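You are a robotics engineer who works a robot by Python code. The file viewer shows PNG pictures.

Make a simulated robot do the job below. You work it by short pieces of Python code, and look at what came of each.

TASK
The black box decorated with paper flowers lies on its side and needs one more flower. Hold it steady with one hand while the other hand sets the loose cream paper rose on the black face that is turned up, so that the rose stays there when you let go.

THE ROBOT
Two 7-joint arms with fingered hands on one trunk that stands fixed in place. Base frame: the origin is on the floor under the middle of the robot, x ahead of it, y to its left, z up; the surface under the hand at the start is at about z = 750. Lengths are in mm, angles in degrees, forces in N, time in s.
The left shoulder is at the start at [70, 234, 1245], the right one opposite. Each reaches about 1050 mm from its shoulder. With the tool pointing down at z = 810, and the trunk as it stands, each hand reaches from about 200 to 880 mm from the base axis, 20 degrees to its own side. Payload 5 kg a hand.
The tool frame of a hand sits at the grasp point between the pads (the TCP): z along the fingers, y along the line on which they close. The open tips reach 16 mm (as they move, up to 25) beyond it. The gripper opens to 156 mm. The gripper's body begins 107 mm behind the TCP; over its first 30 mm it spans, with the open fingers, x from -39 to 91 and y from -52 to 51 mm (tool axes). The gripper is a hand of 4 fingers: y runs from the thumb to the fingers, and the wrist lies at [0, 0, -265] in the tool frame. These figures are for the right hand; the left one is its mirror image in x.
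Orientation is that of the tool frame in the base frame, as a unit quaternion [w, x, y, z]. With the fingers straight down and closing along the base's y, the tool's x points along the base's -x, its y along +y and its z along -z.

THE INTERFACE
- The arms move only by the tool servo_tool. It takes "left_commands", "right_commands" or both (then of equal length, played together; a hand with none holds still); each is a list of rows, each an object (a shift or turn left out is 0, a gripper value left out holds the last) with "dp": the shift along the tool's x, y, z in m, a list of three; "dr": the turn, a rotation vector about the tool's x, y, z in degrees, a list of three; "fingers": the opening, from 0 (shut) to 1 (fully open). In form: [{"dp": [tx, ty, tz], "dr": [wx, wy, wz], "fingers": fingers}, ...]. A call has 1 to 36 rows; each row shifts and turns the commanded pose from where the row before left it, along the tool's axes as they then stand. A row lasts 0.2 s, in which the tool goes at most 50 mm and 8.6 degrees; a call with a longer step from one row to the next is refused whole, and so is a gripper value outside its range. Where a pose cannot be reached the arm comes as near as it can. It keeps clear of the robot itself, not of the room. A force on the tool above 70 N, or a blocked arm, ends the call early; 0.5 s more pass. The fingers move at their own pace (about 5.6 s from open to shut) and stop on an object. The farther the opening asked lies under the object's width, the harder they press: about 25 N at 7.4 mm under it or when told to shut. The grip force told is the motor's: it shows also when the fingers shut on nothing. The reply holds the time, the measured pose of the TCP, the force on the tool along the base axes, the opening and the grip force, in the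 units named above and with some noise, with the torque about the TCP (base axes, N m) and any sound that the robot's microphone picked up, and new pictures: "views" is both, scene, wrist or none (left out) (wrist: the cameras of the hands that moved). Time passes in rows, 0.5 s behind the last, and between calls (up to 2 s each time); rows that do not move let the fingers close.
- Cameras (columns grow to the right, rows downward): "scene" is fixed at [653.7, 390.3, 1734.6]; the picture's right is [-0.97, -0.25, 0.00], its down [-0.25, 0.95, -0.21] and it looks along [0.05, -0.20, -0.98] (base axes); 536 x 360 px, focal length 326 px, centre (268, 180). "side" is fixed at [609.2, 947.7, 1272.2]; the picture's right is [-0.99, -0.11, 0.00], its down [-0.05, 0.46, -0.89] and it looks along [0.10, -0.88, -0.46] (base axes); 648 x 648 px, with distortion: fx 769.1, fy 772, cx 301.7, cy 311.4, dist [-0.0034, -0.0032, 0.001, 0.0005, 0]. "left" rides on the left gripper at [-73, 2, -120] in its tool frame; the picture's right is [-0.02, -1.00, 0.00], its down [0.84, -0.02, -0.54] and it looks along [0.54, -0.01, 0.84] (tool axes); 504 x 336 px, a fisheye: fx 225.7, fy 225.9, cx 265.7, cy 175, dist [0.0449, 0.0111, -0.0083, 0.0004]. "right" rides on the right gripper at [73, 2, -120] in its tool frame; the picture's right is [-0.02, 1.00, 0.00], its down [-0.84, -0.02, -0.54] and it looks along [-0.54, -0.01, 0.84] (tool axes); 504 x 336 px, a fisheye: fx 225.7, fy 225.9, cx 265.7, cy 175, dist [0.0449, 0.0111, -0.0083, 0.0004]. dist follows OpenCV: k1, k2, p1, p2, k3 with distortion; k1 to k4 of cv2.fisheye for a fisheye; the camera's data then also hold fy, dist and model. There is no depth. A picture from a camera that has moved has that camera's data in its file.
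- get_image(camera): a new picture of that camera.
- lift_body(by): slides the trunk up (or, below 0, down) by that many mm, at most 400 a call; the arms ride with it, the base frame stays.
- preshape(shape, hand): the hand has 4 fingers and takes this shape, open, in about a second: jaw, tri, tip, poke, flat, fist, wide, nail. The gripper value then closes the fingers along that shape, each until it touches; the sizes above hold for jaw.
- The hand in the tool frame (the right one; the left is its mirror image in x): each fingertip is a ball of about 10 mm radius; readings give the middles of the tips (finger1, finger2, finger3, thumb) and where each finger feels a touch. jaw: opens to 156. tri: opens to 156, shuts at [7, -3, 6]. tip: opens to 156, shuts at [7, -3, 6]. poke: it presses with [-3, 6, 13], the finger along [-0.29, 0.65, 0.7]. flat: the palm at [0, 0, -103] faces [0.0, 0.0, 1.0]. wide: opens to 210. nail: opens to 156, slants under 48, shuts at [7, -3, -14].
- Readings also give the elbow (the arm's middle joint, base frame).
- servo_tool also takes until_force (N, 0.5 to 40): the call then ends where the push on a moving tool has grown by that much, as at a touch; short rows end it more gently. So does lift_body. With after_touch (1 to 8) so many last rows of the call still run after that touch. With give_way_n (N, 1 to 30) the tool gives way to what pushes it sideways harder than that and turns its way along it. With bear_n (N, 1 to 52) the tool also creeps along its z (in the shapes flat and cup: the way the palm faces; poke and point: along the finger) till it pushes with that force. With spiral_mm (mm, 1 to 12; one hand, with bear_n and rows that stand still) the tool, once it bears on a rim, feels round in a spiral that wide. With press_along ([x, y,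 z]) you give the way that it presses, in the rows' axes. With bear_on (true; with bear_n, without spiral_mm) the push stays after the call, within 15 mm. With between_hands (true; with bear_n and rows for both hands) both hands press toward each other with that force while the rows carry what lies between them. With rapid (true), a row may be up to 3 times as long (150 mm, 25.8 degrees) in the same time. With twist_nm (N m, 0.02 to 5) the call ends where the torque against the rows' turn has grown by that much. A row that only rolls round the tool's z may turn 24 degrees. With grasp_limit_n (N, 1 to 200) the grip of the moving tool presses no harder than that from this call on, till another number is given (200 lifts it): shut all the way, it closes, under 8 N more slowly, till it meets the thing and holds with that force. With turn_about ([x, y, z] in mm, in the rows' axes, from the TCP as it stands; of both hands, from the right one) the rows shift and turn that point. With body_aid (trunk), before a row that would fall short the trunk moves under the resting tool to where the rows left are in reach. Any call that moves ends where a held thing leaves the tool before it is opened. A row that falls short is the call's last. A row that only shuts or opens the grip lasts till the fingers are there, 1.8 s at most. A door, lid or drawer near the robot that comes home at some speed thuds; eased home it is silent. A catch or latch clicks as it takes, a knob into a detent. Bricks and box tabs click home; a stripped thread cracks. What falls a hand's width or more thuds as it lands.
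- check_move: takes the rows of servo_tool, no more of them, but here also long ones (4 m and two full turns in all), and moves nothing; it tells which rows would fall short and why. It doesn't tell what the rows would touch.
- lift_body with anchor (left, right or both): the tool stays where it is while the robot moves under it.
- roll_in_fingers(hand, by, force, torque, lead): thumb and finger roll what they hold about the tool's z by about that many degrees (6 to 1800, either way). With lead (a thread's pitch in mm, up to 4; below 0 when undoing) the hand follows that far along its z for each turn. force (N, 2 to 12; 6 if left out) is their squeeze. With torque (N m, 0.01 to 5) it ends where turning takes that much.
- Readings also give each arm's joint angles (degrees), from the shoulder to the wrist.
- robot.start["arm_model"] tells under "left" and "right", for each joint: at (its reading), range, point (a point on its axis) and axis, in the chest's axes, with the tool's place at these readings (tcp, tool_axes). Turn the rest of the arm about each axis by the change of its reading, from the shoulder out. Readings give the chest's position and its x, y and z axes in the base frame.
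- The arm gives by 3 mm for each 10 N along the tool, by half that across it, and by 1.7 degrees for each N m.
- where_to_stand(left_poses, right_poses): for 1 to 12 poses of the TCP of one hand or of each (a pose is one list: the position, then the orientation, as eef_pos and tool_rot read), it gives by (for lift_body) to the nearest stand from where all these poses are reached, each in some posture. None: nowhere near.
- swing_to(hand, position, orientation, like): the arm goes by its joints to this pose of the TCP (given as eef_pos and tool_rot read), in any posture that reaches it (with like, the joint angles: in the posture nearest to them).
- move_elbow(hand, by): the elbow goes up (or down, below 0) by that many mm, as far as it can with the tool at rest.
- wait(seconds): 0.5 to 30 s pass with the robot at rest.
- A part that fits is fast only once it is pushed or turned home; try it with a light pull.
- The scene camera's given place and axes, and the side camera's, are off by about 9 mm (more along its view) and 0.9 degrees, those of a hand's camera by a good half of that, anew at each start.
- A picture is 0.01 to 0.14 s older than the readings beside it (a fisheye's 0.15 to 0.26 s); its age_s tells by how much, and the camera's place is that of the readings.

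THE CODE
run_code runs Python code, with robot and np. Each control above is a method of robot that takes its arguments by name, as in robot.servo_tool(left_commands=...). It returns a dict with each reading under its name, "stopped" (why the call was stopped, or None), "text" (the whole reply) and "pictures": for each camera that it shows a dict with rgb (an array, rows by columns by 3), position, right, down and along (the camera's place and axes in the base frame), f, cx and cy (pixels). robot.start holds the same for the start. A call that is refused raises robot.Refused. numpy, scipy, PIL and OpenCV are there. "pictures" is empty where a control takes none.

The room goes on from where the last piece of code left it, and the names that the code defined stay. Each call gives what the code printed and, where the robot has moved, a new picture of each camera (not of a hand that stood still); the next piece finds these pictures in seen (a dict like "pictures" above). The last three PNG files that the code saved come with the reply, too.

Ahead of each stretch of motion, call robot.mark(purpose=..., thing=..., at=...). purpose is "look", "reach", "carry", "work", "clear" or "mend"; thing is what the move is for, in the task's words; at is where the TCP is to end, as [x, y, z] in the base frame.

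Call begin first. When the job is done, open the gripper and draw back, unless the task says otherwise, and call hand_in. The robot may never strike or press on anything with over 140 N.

Request:
begin()

```text
The code runs in /workdir/runs/start0.
t: 0.0
left_eef_pos: [553.1, 492.5, 1104.9]
left_tool_rot: [0.0, 0.001, 1.0, 0.0]
left_wrist_force: [-0.7, 0.8, 1.0]
left_ft_torque: [-0.02, -0.01, 0.02]
left_gripper_width: 155.7
left_gripper_force: 0.1
left_shape: jaw
left_fingertips: [[-21.7, 87.5, 6.0], [21.3, 88.5, 5.9], [22.0, -88.5, 6.0], [-22.8, -87.0, 6.7]]
left_joint angles: [49.6, 74.0, -25.0, 88.7, -102.0, 115.1, -84.0]
left_elbow: [174.4, 568.2, 1194.0]
right_eef_pos: [741.3, -51.9, 1112.1]
right_tool_rot: [0.0, 0.0, 1.0, 0.0]
right_wrist_force: [0.0, -0.3, -0.6]
right_ft_torque: [0.0, -0.01, 0.01]
right_gripper_width: 156.2
right_gripper_force: 0.1
right_shape: jaw
right_fingertips: [[22.3, 86.4, 6.3], [-21.6, 86.5, 6.3], [-22.7, -86.9, 6.2], [22.5, -87.0, 5.6]]
right_joint angles: [80.9, 12.8, -57.0, 70.2, 69.5, -115.2, -39.9]
right_elbow: [415.3, -283.5, 1206.6]
trunk travel left (down, up): [-631.0, 309.0]
chest position: [1.2, -0.0, 1244.4]
chest axes: [[1.0, -0.0002, -0.0002], [0.0002, 1.0, -0.0002], [0.0002, 0.0002, 1.0]]
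at 0 s; pictures: scene, right, left, side
```

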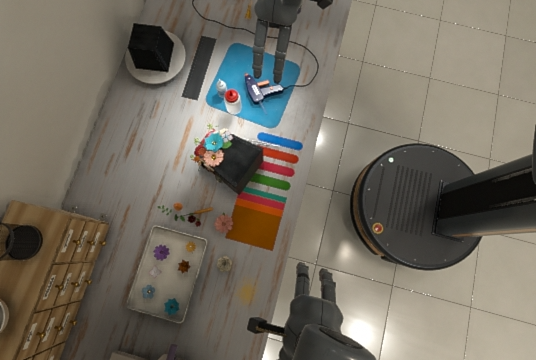

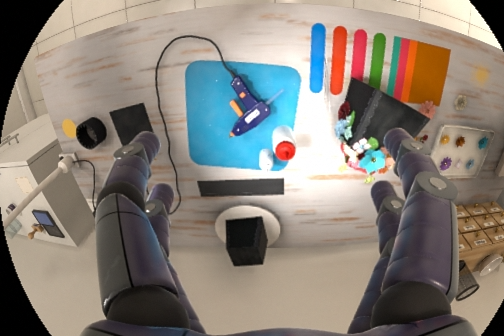

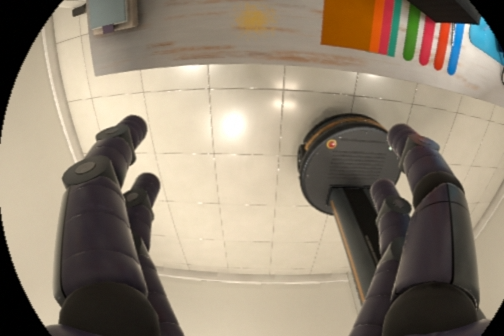

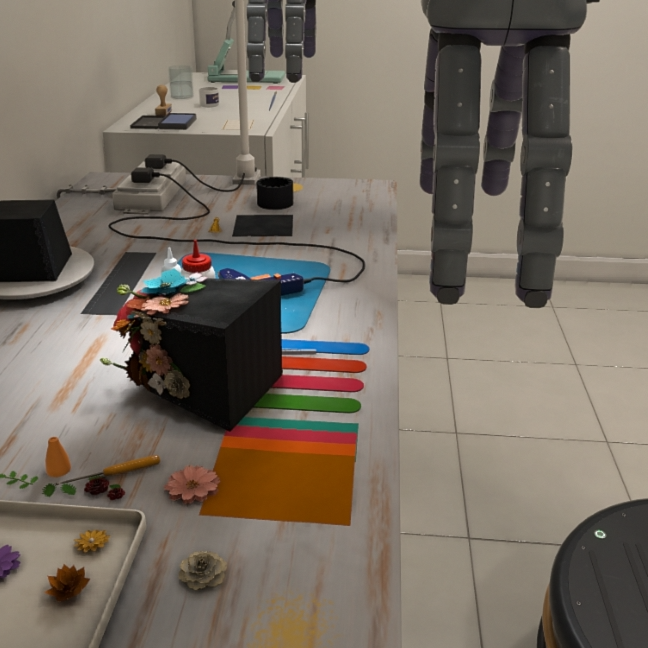

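```python
from PIL import Image
import cv2, json
S=robot.start
print(S.keys())
P=S['pictures']
for k,v in P.items():
    print(k,{a:(b if a!='rgb' else b.shape) for a,b in v.items()})
print(S['arm_model'])
def crop(p,box,s,name):
    im=Image.fromarray(p['rgb']).crop(box); im=im.resize((im.width*s,im.height*s),Image.BICUBIC); im.save(name)
crop(P['scene'],(170,100,320,300),6,'a.png')
crop(P['side'],(90,230,330,460),5,'b.png')
crop(P['right'],(320,60,500,200),6,'c.png')
```

```text
dict_keys(['stopped', 'text', 't', 'left_eef_pos', 'left_tool_rot', 'left_wrist_force', 'left_ft_torque', 'left_gripper_width', 'left_gripper_force', 'left_shape', 'left_fingertips', 'left_joint angles', 'left_elbow', 'right_eef_pos', 'right_tool_rot', 'right_wrist_force', 'right_ft_torque', 'right_gripper_width', 'right_gripper_force', 'right_shape', 'right_fingertips', 'right_joint angles', 'right_elbow', 'trunk travel left (down, up)', 'chest position', 'chest axes', 'pictures', 'arm_model'])
scene {'position': array([ 653.7,  390.3, 1734.6]), 'right': array([-0.9672, -0.2539,  0.    ]), 'down': array([-0.2482,  0.9454, -0.2114]), 'along': array([ 0.0537, -0.2045, -0.9774]), 'f': 326.0, 'cx': 268.0, 'cy': 180.0, 'age_s': 0.027, 'rgb': (360, 536, 3)}
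right {'position': array([ 667.2,  -49. , 1231.7]), 'right': array([ 2.390e-02,  9.997e-01, -1.000e-04]), 'down': array([ 0.8385, -0.0199,  0.5446]), 'along': array([ 0.5445, -0.013 , -0.8387]), 'f': 225.7, 'cx': 265.7, 'cy': 175.0, 'fy': 225.9, 'dist': array([ 0.0449,  0.0111, -0.0083,  0.0004]), 'model': 'fisheye', 'age_s': 0.22, 'rgb': (336, 504, 3)}
left {'position': array([ 626.3,  492.4, 1224.6]), 'right': array([ 2.490e-02, -9.997e-01, -5.000e-04]), 'down': array([-0.8386, -0.0212,  0.5445]), 'along': array([-0.5443, -0.0132, -0.8388]), 'f': 225.7, 'cx': 265.7, 'cy': 175.0, 'fy': 225.9, 'dist': array([ 0.0449,  0.0111, -0.0083,  0.0004]), 'model': 'fisheye', 'age_s': 0.173, 'rgb': (336, 504, 3)}
side {'position': array([ 609.2,  947.7, 1272.2]), 'right': array([-0.9938, -0.1108,  0.    ]), 'down': array([-0.0511,  0.4583, -0.8873]), 'along': array([ 0.0983, -0.8819, -0.4611]), 'f': 769.1, 'cx': 301.7, 'cy': 311.4, 'fy': 772.0, 'dist': array([-0.0034, -0.0032,  0.001 ,  0.0005,  0.    ]), 'model': 'radial', 'age_s': 0.031, 'rgb': (648, 648, 3)}
{'left': {'at': [49.64, 73.95, -24.97, 88.69, -102.05, 115.06, -83.99], 'range': [[-66.0, 170.0], [-23.0, 147.0], [-147.0, 147.0], [2.0, 144.0], [-164.0, 164.0], [-115.0, 115.0], [-172.0, 172.0]], 'point': [[69.8, 156.7, 0.1], [69.8, 233.3, 0.1], [92.0, 334.7, -18.7], [173.2, 567.2, -48.6], [301.3, 586.0, 2.5], [553.0, 491.3, 124.3], [553.1, 491.3, 69.3]], 'axis': [[0.0, -1.0, -0.0002], [0.6474, -0.0002, 0.7621], [-0.2107, -0.9611, 0.1788], [0.3906, -0.2504, -0.8859], [-0.9007, 0.0948, -0.4239], [0.1045, 0.9945, 0.0005], [-0.0004, -0.0005, 1.0]], 'slides': [False, False, False, False, False, False, False], 'tcp': [553.2, 491.4, -140.3], 'tool_axes': [[-1.0, -0.0003, -0.0004], [-0.0003, 1.0, 0.0005], [0.0004, 0.0005, -1.0]]},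 'right': {'at': [80.86, 12.83, -57.05, 70.25, 69.47, -115.17, -39.85], 'range': [[-66.0, 170.0], [-23.0, 147.0], [-147.0, 147.0], [2.0, 144.0], [-164.0, 164.0], [-115.0, 115.0], [-172.0, 172.0]], 'point': [[69.8, -157.2, 0.1], [69.8, -233.8, 0.0], [171.3, -257.3, -16.3], [416.9, -285.0, -37.7], [522.1, -207.0, 9.4], [740.8, -50.8, 131.7], [740.8, -50.7, 76.7]], 'axis': [[0.0, -1.0, -0.0002], [-0.1587, 0.0002, -0.9873], [0.9627, -0.2221, -0.1548], [0.0139, -0.5305, 0.8476], [0.5797, 0.6949, 0.4254], [0.7678, -0.6407, 0.0002], [0.0003, 0.0, -1.0]], 'slides': [False, False, False, False, False, False, False], 'tcp': [740.8, -50.7, -132.9], 'tool_axes': [[-1.0, -0.0002, -0.0003], [-0.0002, 1.0, 0.0], [0.0003, 0.0, -1.0]]}}
at 0 s; pictures: a.png, b.png, c.png
```

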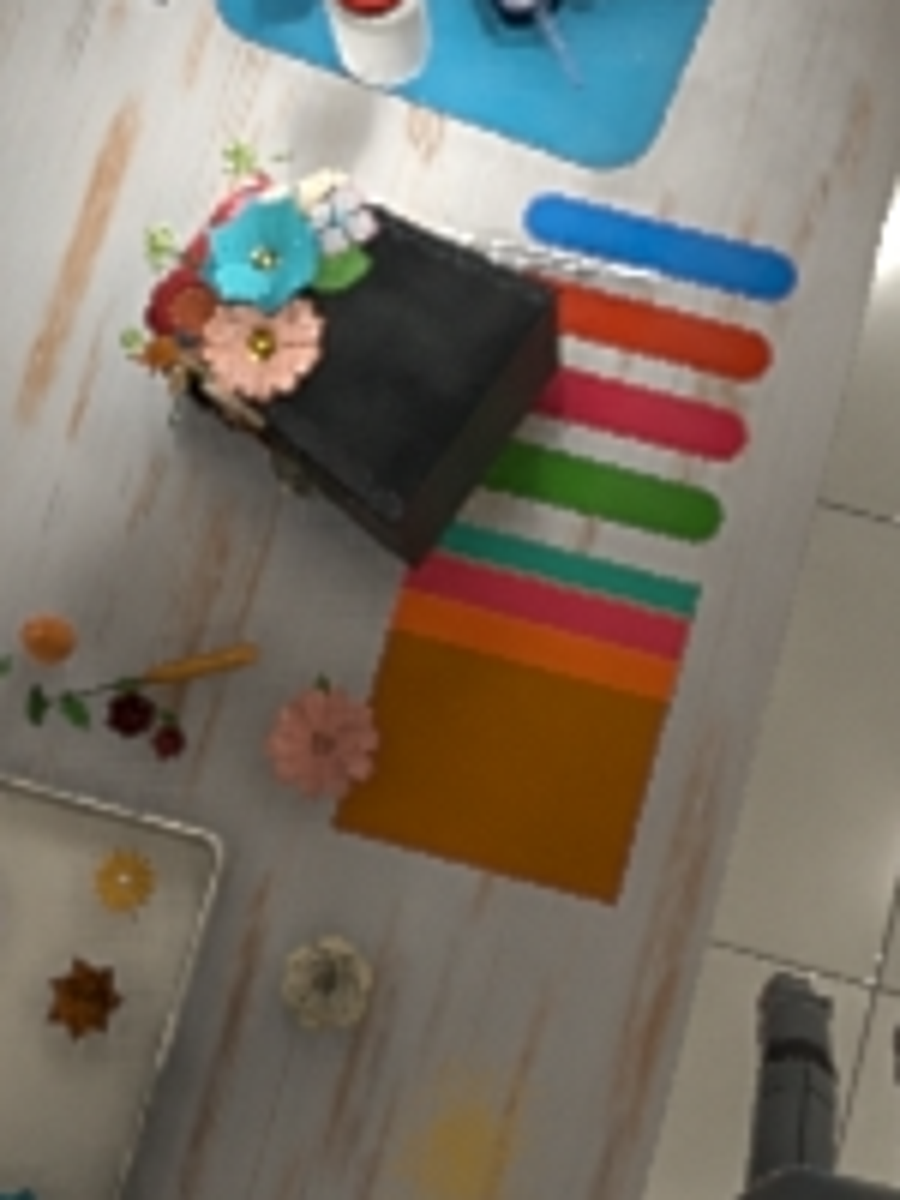

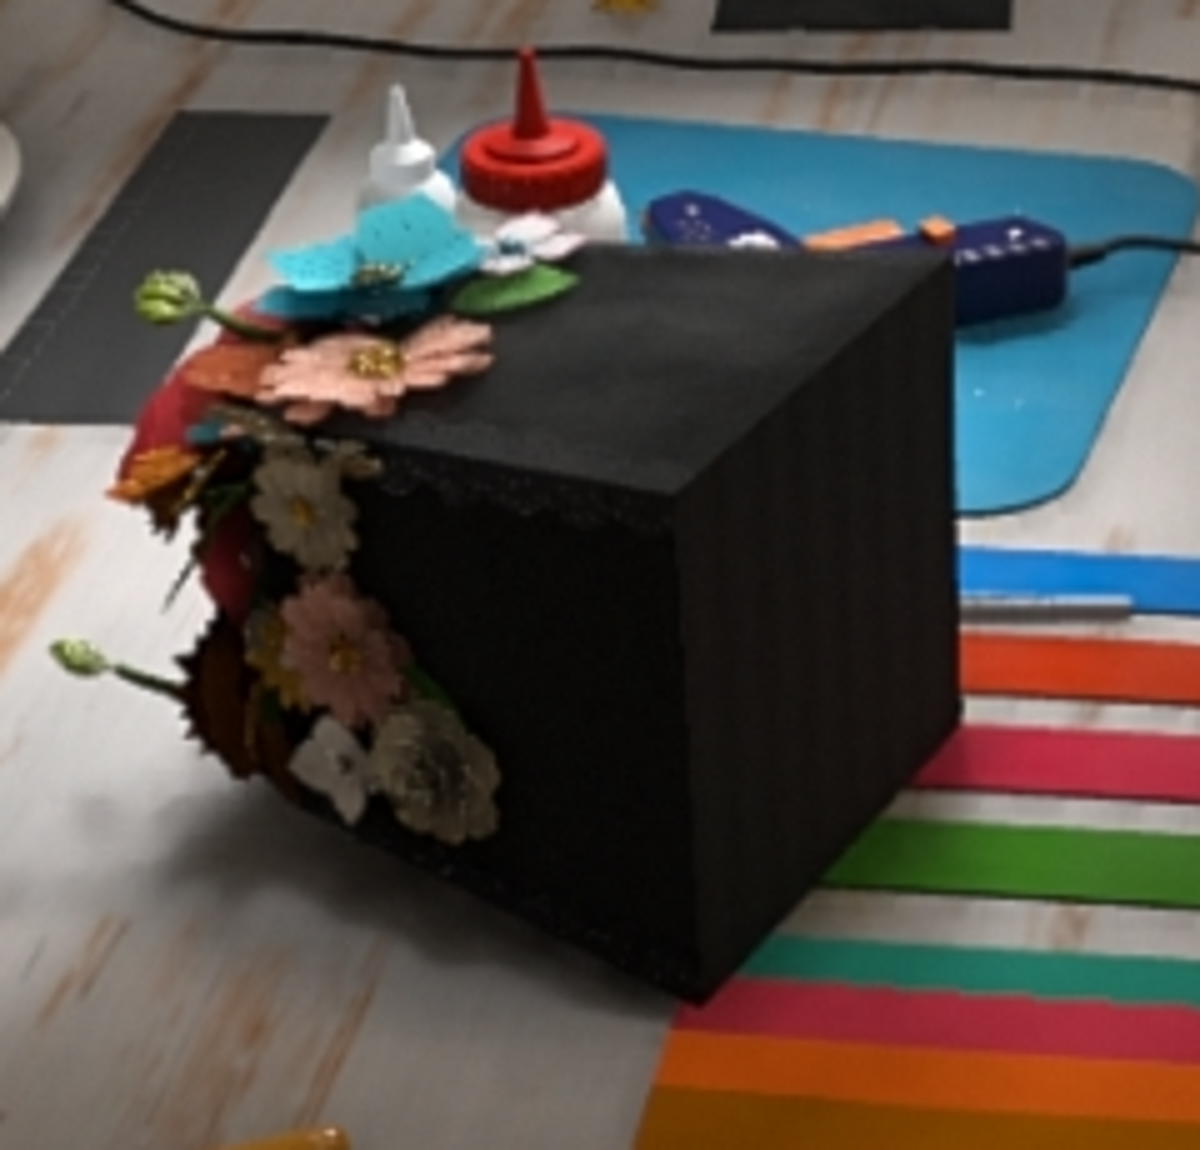

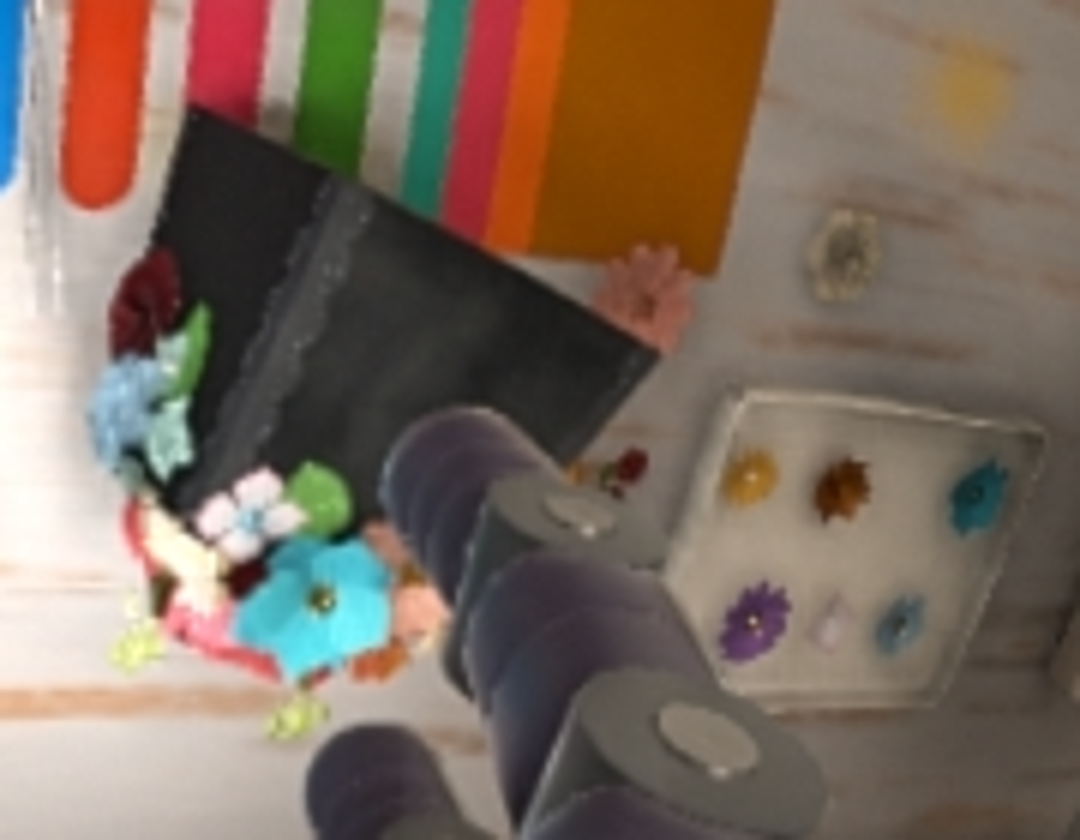

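```python
from scipy.spatial.transform import Rotation as Rot
from scipy.optimize import least_squares
np.set_printoptions(precision=1,suppress=True)
def KD(p):
    return np.array([[p['f'],0,p['cx']],[0,p.get('fy',p['f']),p['cy']],[0,0,1.]]), np.array(p.get('dist',np.zeros(5)),float)
def camR(p): return np.array([p['right'],p['down'],p['along']],float)
def ray(p,uv):
    K,D=KD(p); a=np.array([[uv]],float)
    n=(cv2.fisheye.undistortPoints(a,K,D) if p.get('model')=='fisheye' else cv2.undistortPoints(a,K,D))[0,0]
    d=camR(p).T@np.array([n[0],n[1],1]); return np.array(p['position'],float),d/np.linalg.norm(d)
def proj(p,X):
    X=np.atleast_2d(np.array(X,float)); K,D=KD(p)
    c=(X-p['position'])@camR(p).T
    if p.get('model')=='fisheye':
        r=np.hypot(c[:,0],c[:,1]); th=np.arctan2(r,c[:,2]); td=th*(1+D[0]*th**2+D[1]*th**4+D[2]*th**6+D[3]*th**8)
        return np.c_[K[0,0]*td*c[:,0]/r+K[0,2],K[1,1]*td*c[:,1]/r+K[1,2]]
    return cv2.projectPoints(c,np.zeros(3),np.zeros(3),K,D)[0][:,0]
def onz(p,uv,z):
    o,d=ray(p,uv); return o+d*(z-o[2])/d[2]
def tri(obs):
    A=np.zeros((3,3));b=np.zeros(3);L=[]
    for p,uv in obs:
        o,d=ray(p,uv);M=np.eye(3)-np.outer(d,d);A+=M;b+=M@o;L.append((M,o))
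    X=np.linalg.solve(A,b); return X,np.array([np.linalg.norm(M@(X-o)) for M,o in L])
sc=lambda x,y:(170+x/6-.5,100+y/6-.5)
sd=lambda x,y:(90+x/5-.5,230+y/5-.5)
rt=lambda x,y:(320+x/6-.5,60+y/6-.5)
pts={'top near left':[('scene',sc(403,520)),('side',sd(676,495)),('right',rt(660,353))],
'top near right':[('scene',sc(555,285)),('side',sd(950,250)),('right',rt(350,182))],
'bot near left':[('scene',sc(415,568)),('side',sd(703,1005))],
'bot near right':[('scene',sc(560,368)),('side',sd(962,722)),('right',rt(193,103))],
'teal':[('scene',sc(264,260)),('side',sd(378,272)),('right',rt(321,599))],
'pink on box':[('scene',sc(262,344)),('side',sd(376,358))],
'white':[('scene',sc(335,215)),('side',sd(512,250)),('right',rt(250,520))],
'leaf':[('scene',sc(370,260)),('side',sd(580,282)),('right',rt(305,462))],
'rose':[('scene',sc(327,983)),('side',(203,568)),('right',rt(845,255))],
'pink':[('scene',sc(322,740)),('side',(192,484)),('right',rt(645,300))],
'orange corner':[('scene',sc(333,826)),('side',(200,514.5)),('right',rt(716,276))],
'orange corner2':[('scene',sc(617,905)),('side',(350,525)),('left',(321,44))],
'yellow':[('scene',sc(124,880)),('side',(92,539)),('right',rt(751,477))],
}
for k,v in pts.items():
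    print(k,*tri([(P[c],uv) for c,uv in v]))
crop(P['side'],(160,530,250,610),10,'a.png')
crop(P['scene'],(205,245,245,285),20,'b.png')
crop(P['left'],(200,0,504,120),4,'c.png')
```

```text
top near left [773.3 250.3 884.1] [3.4 5.  1.9]
top near right [732.8 129.  886.3] [6.6 6.  1.2]
bot near left [776.1 249.2 750.7] [7.2 7.2]
bot near right [732.  131.  755.9] [6.5 6.7 0.7]
teal [865.5 148.8 882. ] [6.  4.6 1.6]
pink on box [856.8 185.7 878.4] [5.1 5.1]
white [840.8 119.8 876.7] [6.7 5.1 2.2]
leaf [820.4 135.5 876.1] [5.5 4.9 1. ]
rose [760.5 457.8 755.3] [7.8 8.2 0.8]
pink [795.2 347.  754.8] [8.7 6.2 2.8]
orange corner [779.5 385.9 751.3] [7.7 7.7 1.3]
orange corner2 [632.6 384.8 750.8] [9.  7.3 2.4]
yellow [869.7 436.  757.5] [8.1 7.4 1.4]
at 0 s; pictures: a.png, b.png, c.png
```

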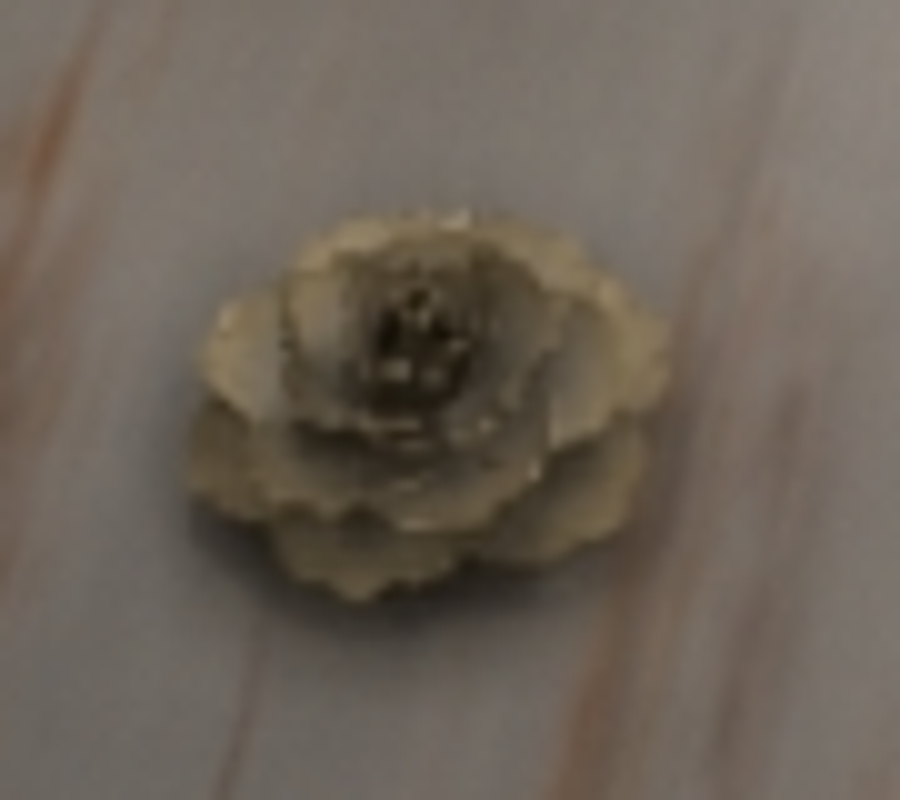

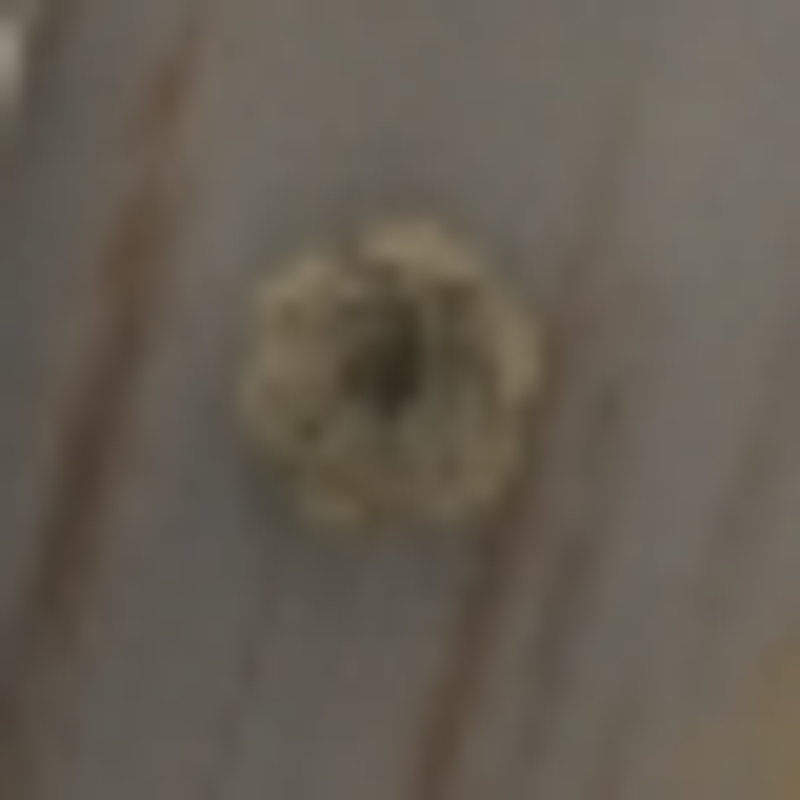

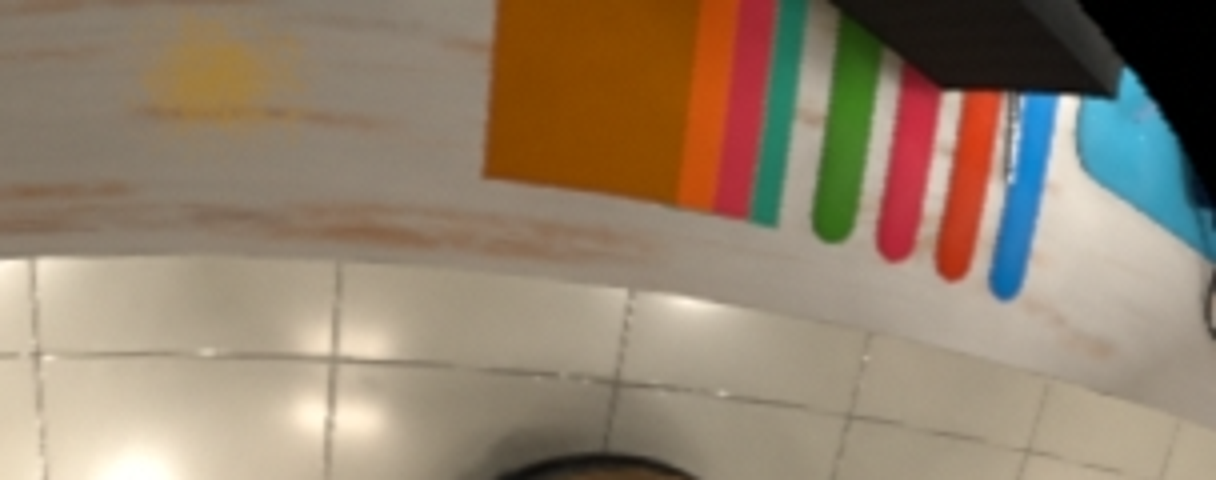

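```python
def avg(cam,n=6):
    ps=[robot.get_image(camera=cam)['pictures'][cam] for i in range(n)]
    p=dict(ps[-1]); p['rgb']=np.mean([q['rgb'].astype(float) for q in ps],0).round().astype(np.uint8)
    for k in('position','right','down','along'): p[k]=np.mean([q[k] for q in ps],0)
    return p
P0={c:avg(c) for c in('scene','side','right','left')}
def crop(p,box,s,name,g=1.0,marks=None):
    a=(255*(p['rgb']/255.)**g).astype(np.uint8)
    im=Image.fromarray(a).crop(box); im=im.resize((im.width*s,im.height*s),Image.BICUBIC)
    if marks is not None:
        a=np.array(im)
        for u,v in marks:
            cv2.drawMarker(a,(int((u+.5-box[0])*s),int((v+.5-box[1])*s)),(0,255,0),cv2.MARKER_CROSS,12,1)
        im=Image.fromarray(a)
    im.save(name)
def Rq(q): return Rot.from_quat([q[1],q[2],q[3],q[0]])
def tips(r,h): return np.array(r[h+'_eef_pos'])+Rq(r[h+'_tool_rot']).apply(r[h+'_fingertips'])
T=np.r_[tips(S,'left'),tips(S,'right')]
print(T)
crop(P0['side'],(220,0,620,330),3,'a.png',.7,proj(P0['side'],T))
crop(P0['scene'],(120,0,380,360),4,'b.png',.7,proj(P0['scene'],T))
crop(P0['side'],(90,230,330,460),5,'c.png',.45)
print(robot.get_image(camera='scene')['text'])
```

```text
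[[ 575.   580.  1098.9]
 [ 532.   581.  1099. ]
 [ 530.9  404.  1098.9]
 [ 575.7  405.5 1098.2]
 [ 719.    34.5 1105.8]
 [ 762.9   34.6 1105.8]
 [ 764.  -138.8 1105.9]
 [ 718.8 -138.9 1106.5]]
taken
at 0 s; pictures: a.png, b.png, c.png
```

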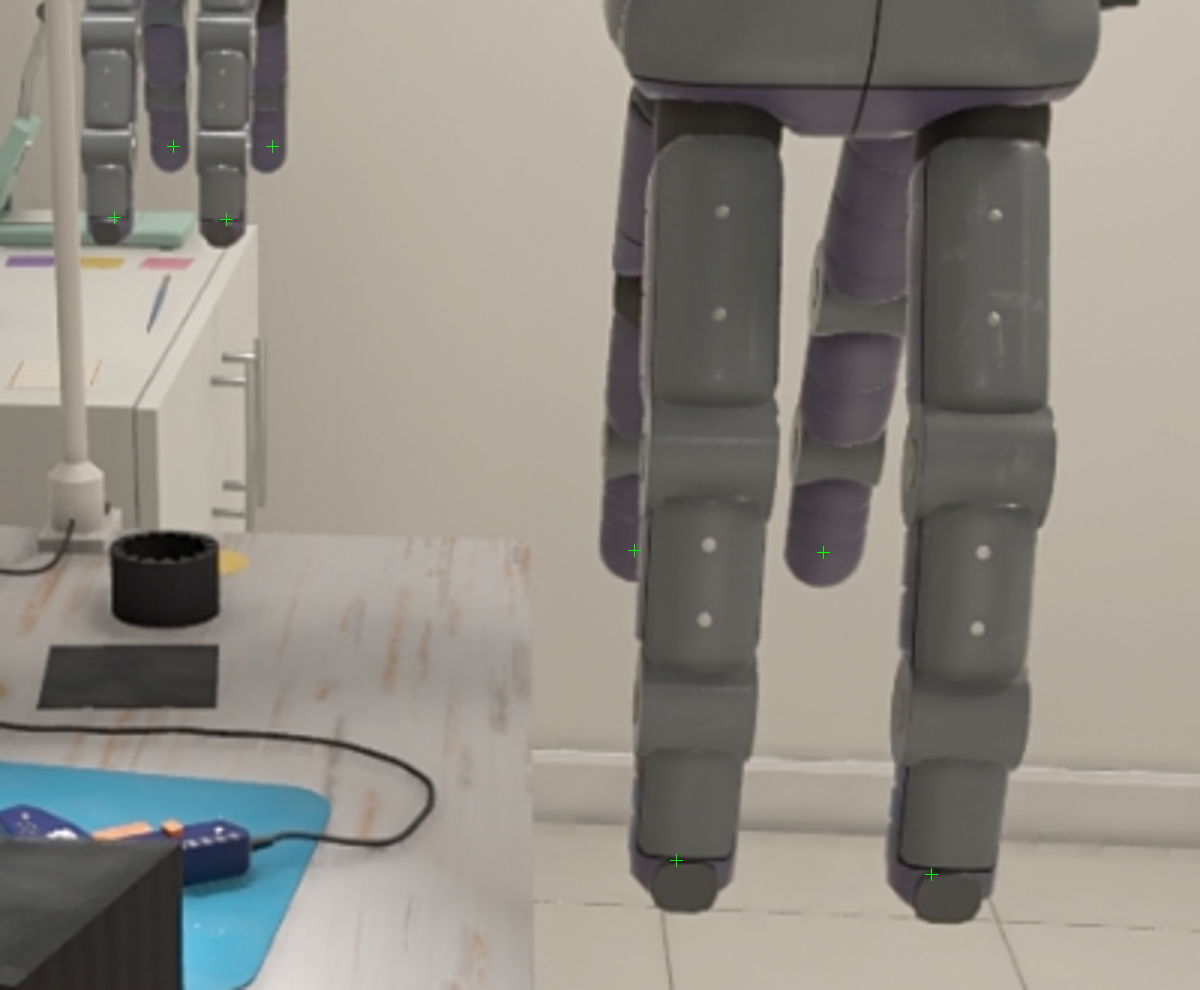

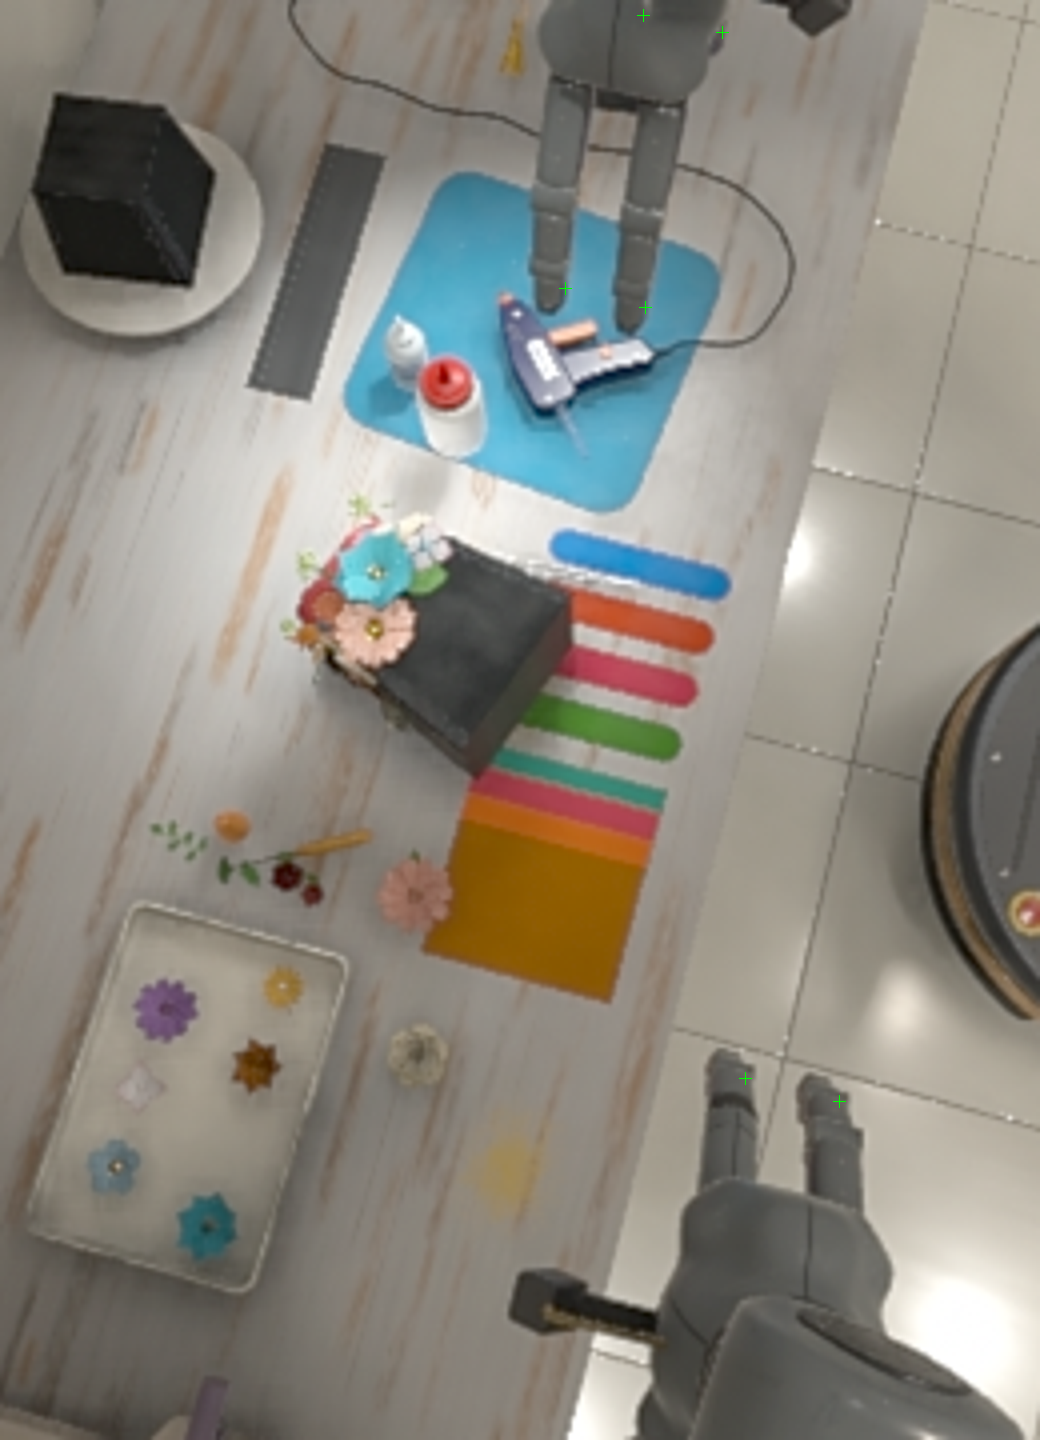

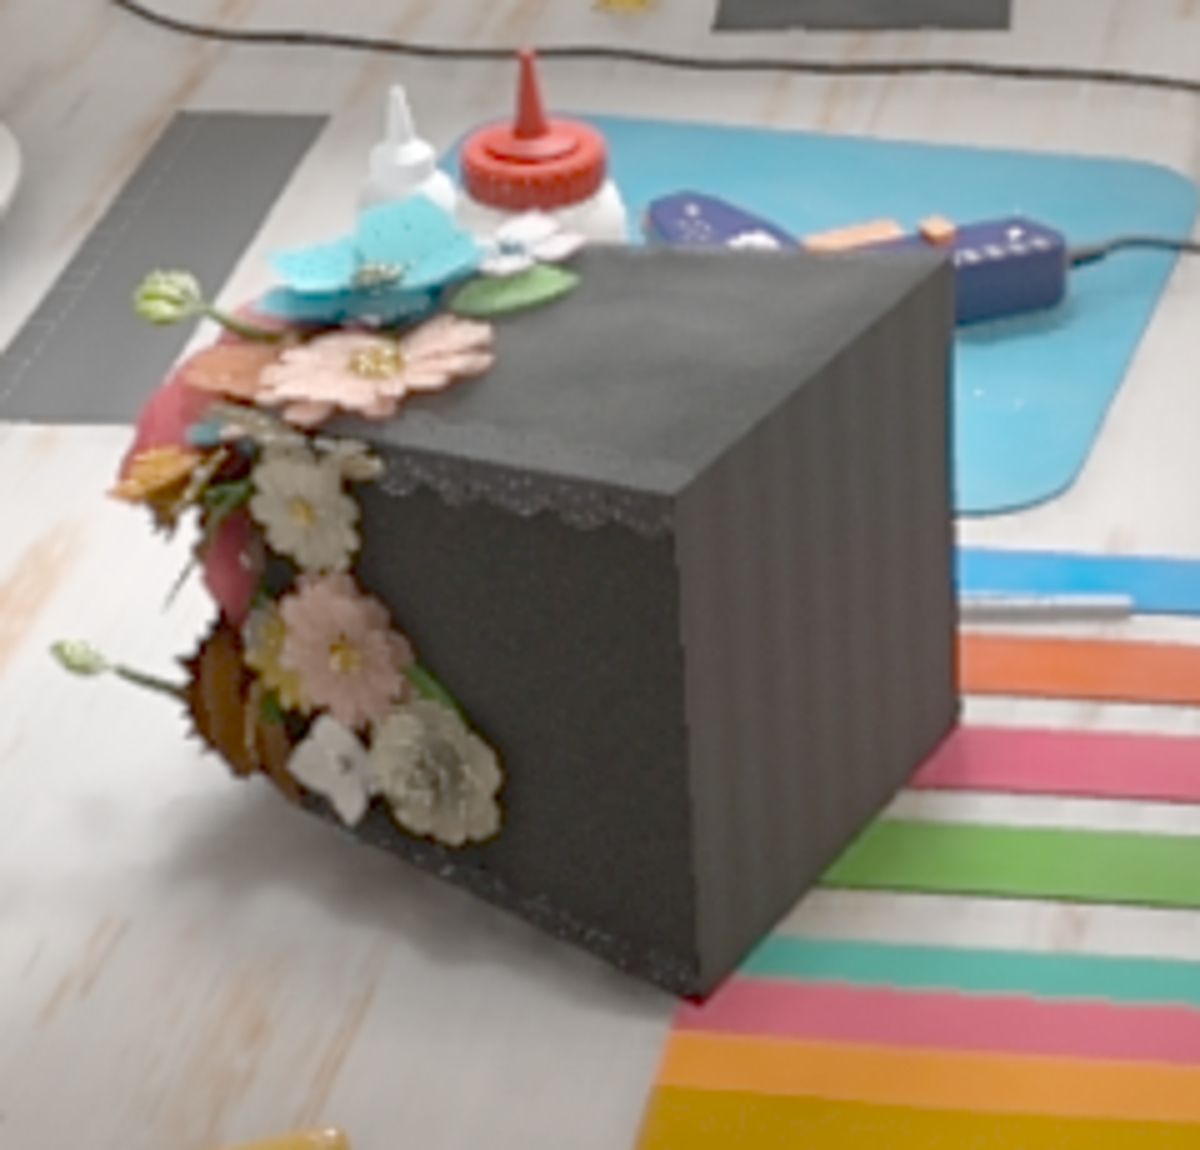

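```python
crop(P0['right'],(170,10,340,210),6,'a.png',.8)
crop(P0['right'],(320,10,500,200),6,'b.png',.6)
crop(P0['side'],(60,200,400,600),3,'c.png',.7)
```

```text
at 0 s; pictures: a.png, b.png, c.png
```

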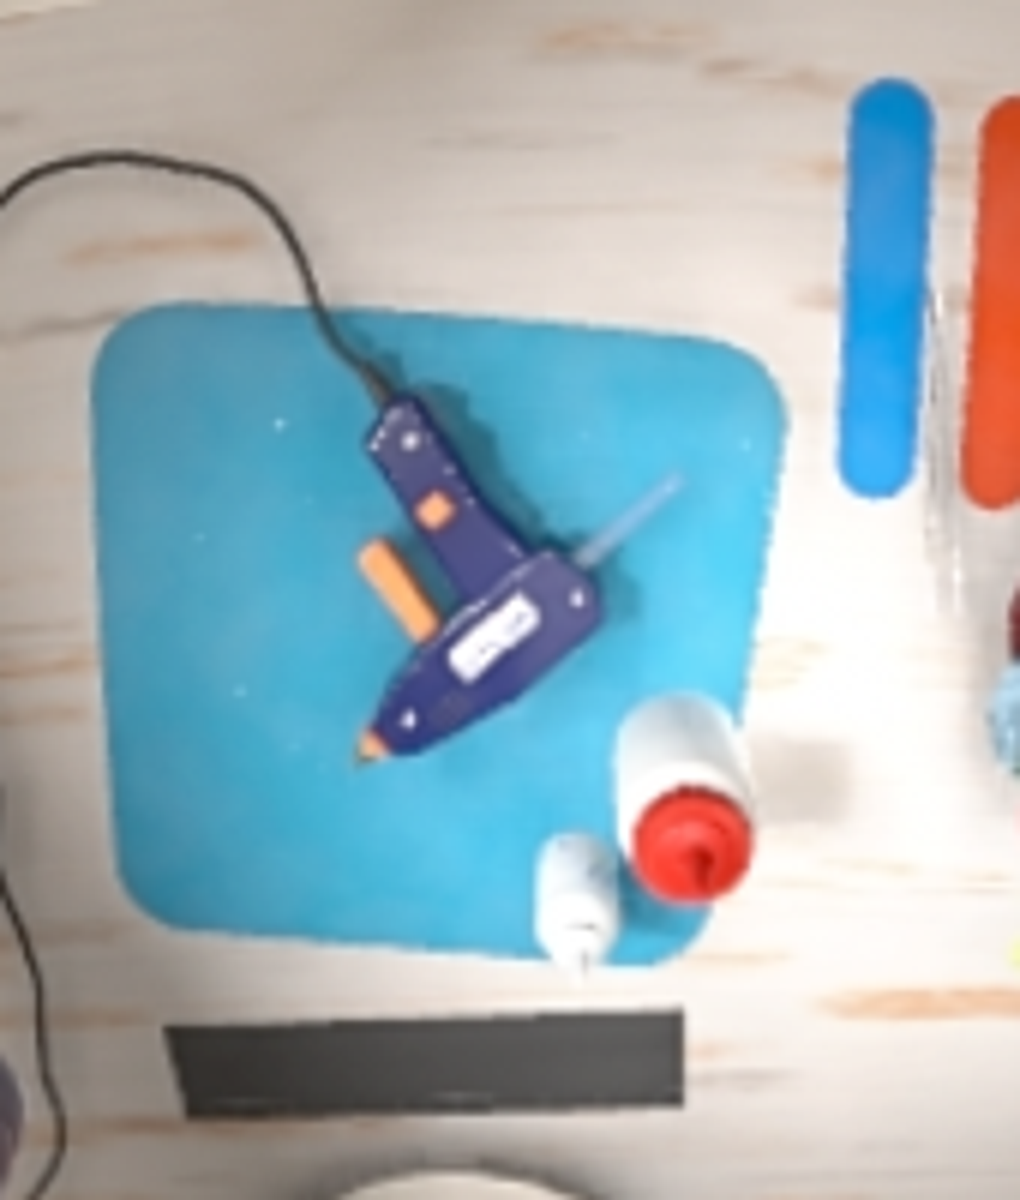

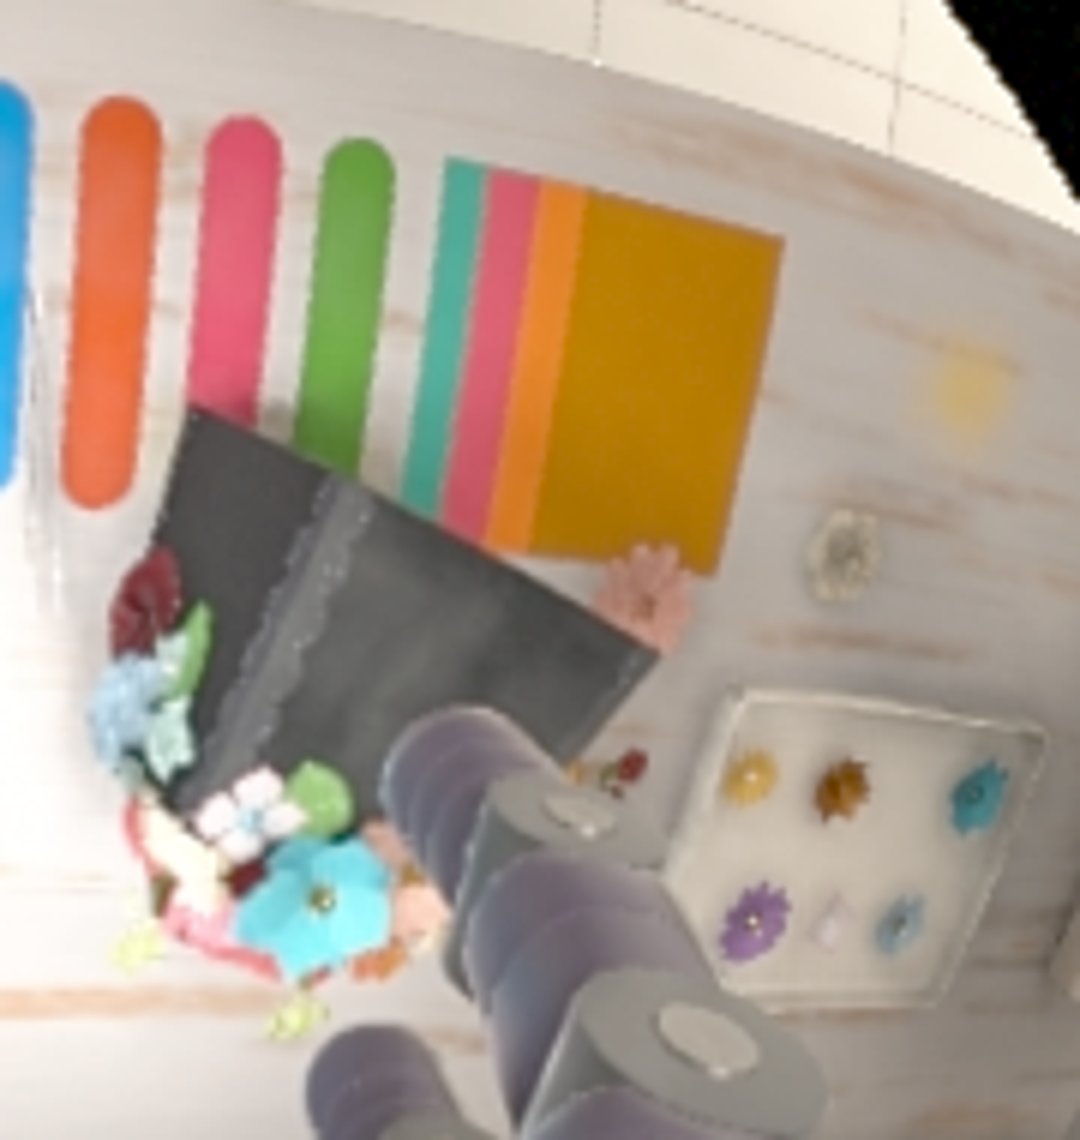

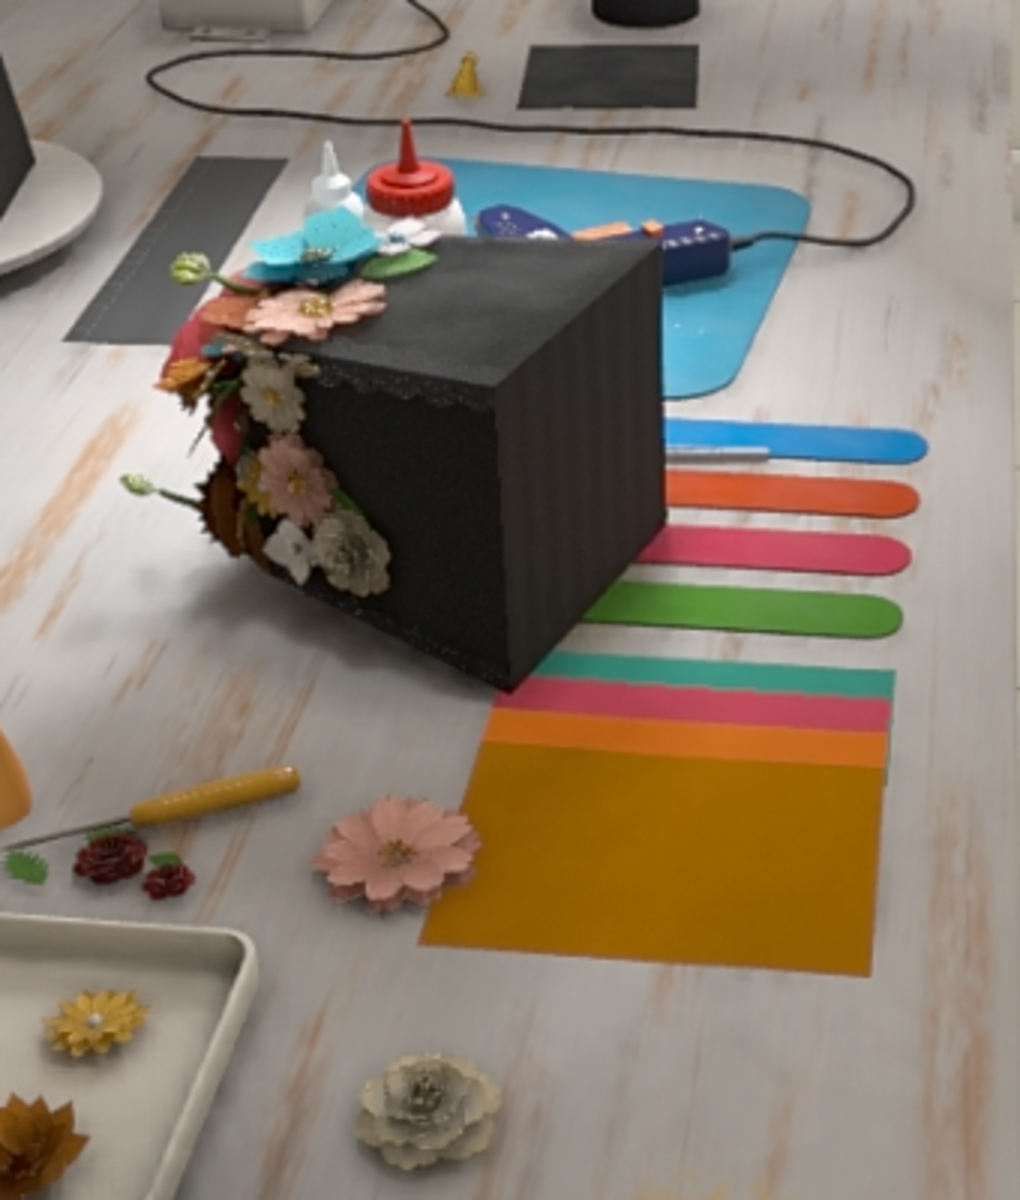

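```python
def C(x0,y0,s): return lambda x,y:(x0+x/s-.5,y0+y/s-.5)
sT=C(220,0,3); cT=C(120,0,4); ra=C(170,10,6); rb=C(320,10,6); s3=C(60,200,3); la=C(200,0,4)
known=[('side',sT(683,862),[575,580,1099]),('side',sT(940,873),[531,580,1099]),('side',sT(824,550),[531,404.5,1099]),('side',sT(636,546),[575,404.5,1099]),
('side',sT(223,225),[719,36,1106]),('side',sT(108,223),[763,36,1106]),('side',sT(169,153),[763,-139,1106]),('side',sT(268,154),[719,-139,1106]),
('scene',cT(549,293),[763,36,1106]),('scene',cT(629,313),[719,36,1106]),('scene',cT(730,1071),[575,404.5,1099]),('scene',cT(821,1095),[531,404.5,1099])]
pts={'TL':[('scene',sc(403,520)),('side',sd(676,495)),('right',rb(659,653))],
'TR':[('scene',sc(555,285)),('side',sd(950,250)),('right',rb(350,482))],
'BL':[('scene',sc(415,568)),('side',sd(703,1003))],
'BR':[('scene',sc(560,368)),('side',sd(962,720)),('right',rb(193,403)),('left',la(945,88))],
'teal':[('scene',sc(264,260)),('side',sd(378,272)),('right',rt(321,599))],
'pinkbox':[('scene',sc(262,344)),('side',sd(376,358))],
'white':[('scene',sc(335,215)),('side',sd(512,250)),('right',rt(250,520))],
'leaf':[('scene',sc(370,260)),('side',sd(580,282)),('right',rt(305,462))],
'rose':[('scene',sc(327,981)),('side',s3(427,1100)),('right',rb(845,555))],
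'pink':[('scene',sc(322,740)),('side',s3(396,852)),('right',rb(645,600))],
'z_o1':[('scene',sc(333,826)),('side',s3(419,944)),('right',rb(716,576))],
'z_o2':[('scene',sc(617,905)),('side',s3(870,976)),('left',la(484,177)),('right',rb(785,240))],
'z_t':[('scene',sc(701,586)),('side',s3(895,671)),('left',la(778,227)),('right',rb(446,155))],
'z_g':[('scene',sc(722,518)),('side',s3(903,617)),('left',la(831,243)),('right',rb(360,138))],
'z_b':[('scene',sc(796,277)),('side',s3(928,446)),('left',la(1003,300)),('right',ra(891,78))],
'z_r1':[('scene',cT(326,144)),('side',s3(197,156)),('right',ra(186,1120))],
'z_r2':[('scene',cT(386,156)),('side',s3(289,158)),('right',ra(163,1026))],
'z_r3':[('scene',cT(248,386)),('side',s3(64,340)),('right',ra(684,1106))],
'sw':[('scene',cT(606,352)),('side',s3(652,226)),('right',ra(434,510))],
'redtip':[('scene',cT(444,364)),('side',s3(406,120)),('right',ra(705,890))],
'yellow':[('scene',sc(124,880)),('side',s3(95,1020)),('right',rb(751,777))],
}
cams=['scene','side','right','left']
def adj(p,x):
    q=dict(p); R=camR(p); q['position']=p['position']+R.T@x[:3]
    R2=Rot.from_rotvec(np.radians(x[3:6])).as_matrix()@R
    q['right'],q['down'],q['along']=R2; return q
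names=list(pts)
X0=np.array([tri([(P0[c],uv) for c,uv in pts[n]])[0] for n in names])
def res(x):
    Q={c:adj(P0[c],x[6*i:6*i+6]) for i,c in enumerate(cams)}; r=[]
    for i,c in enumerate(cams):
        k=1 if i<2 else .55
        r+=list(x[6*i:6*i+3]/(6*k))+list(x[6*i+3:6*i+6]/(.55*k))
    zt=x[24]; r.append((zt-750)/5)
    X=x[25:].reshape(-1,3)
    for n,Xn in zip(names,X):
        for c,uv in pts[n]: r+=list((proj(Q[c],Xn)[0]-uv)/.5)
        if n.startswith('z_'): r.append((Xn[2]-zt-.7)/.7)
    for c,uv,Xk in known: r+=list((proj(Q[c],Xk)[0]-uv)/(1.5 if c=='side' else .8))
    return np.array(r)
sol=least_squares(res,np.r_[np.zeros(24),750,X0.ravel()],loss='soft_l1')
print(sol.cost,len(sol.fun),np.abs(sol.fun).max()); corr={c:sol.x[6*i:6*i+6] for i,c in enumerate(cams)}
print(corr,sol.x[24]); W=dict(zip(names,sol.x[25:].reshape(-1,3)))
for n in names: print(n,W[n])
Q0={c:adj(P0[c],corr[c]) for c in cams}
```

```text
22.2335473613895 189 2.9663844363773055
{'scene': array([ 2.2,  2.5, -7. , -0.1, -0.5,  0.3]), 'side': array([-1.9, -0.2,  0. , -0.1, -0.1, -0.5]), 'right': array([-5.5, -1.8, -9.8,  0.4,  0. ,  0.4]), 'left': array([-0.5,  1. ,  1.1,  0.2, -0.1,  0.2])} 751.7552594120432
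TL [769.4 249.9 885. ]
TR [727.7 127.1 886.4]
BL [770.4 249.3 754. ]
BR [727.4 127.4 756. ]
teal [861.4 147.  884. ]
pinkbox [851.4 186.6 881.7]
white [836.5 118.3 877.7]
leaf [816.2 133.6 877.2]
rose [756.1 456.4 757.9]
pink [791.5 346.3 756.5]
z_o1 [775.  385.4 752.5]
z_o2 [628.5 385.5 752.4]
z_t [627.1 219.6 752.3]
z_g [625.5 183.6 752.5]
z_b [619.3  48.2 752.6]
z_r1 [1049.8 -247.7  752.3]
z_r2 [ 995.8 -249.2  752.4]
z_r3 [1043.4  -15.2  752.7]
sw [ 764.2 -106.2  784.1]
redtip [864.6 -19.9 872.7]
yellow [865.  436.2 759.7]
at 0 s; pictures: none, as the robot has not moved
```

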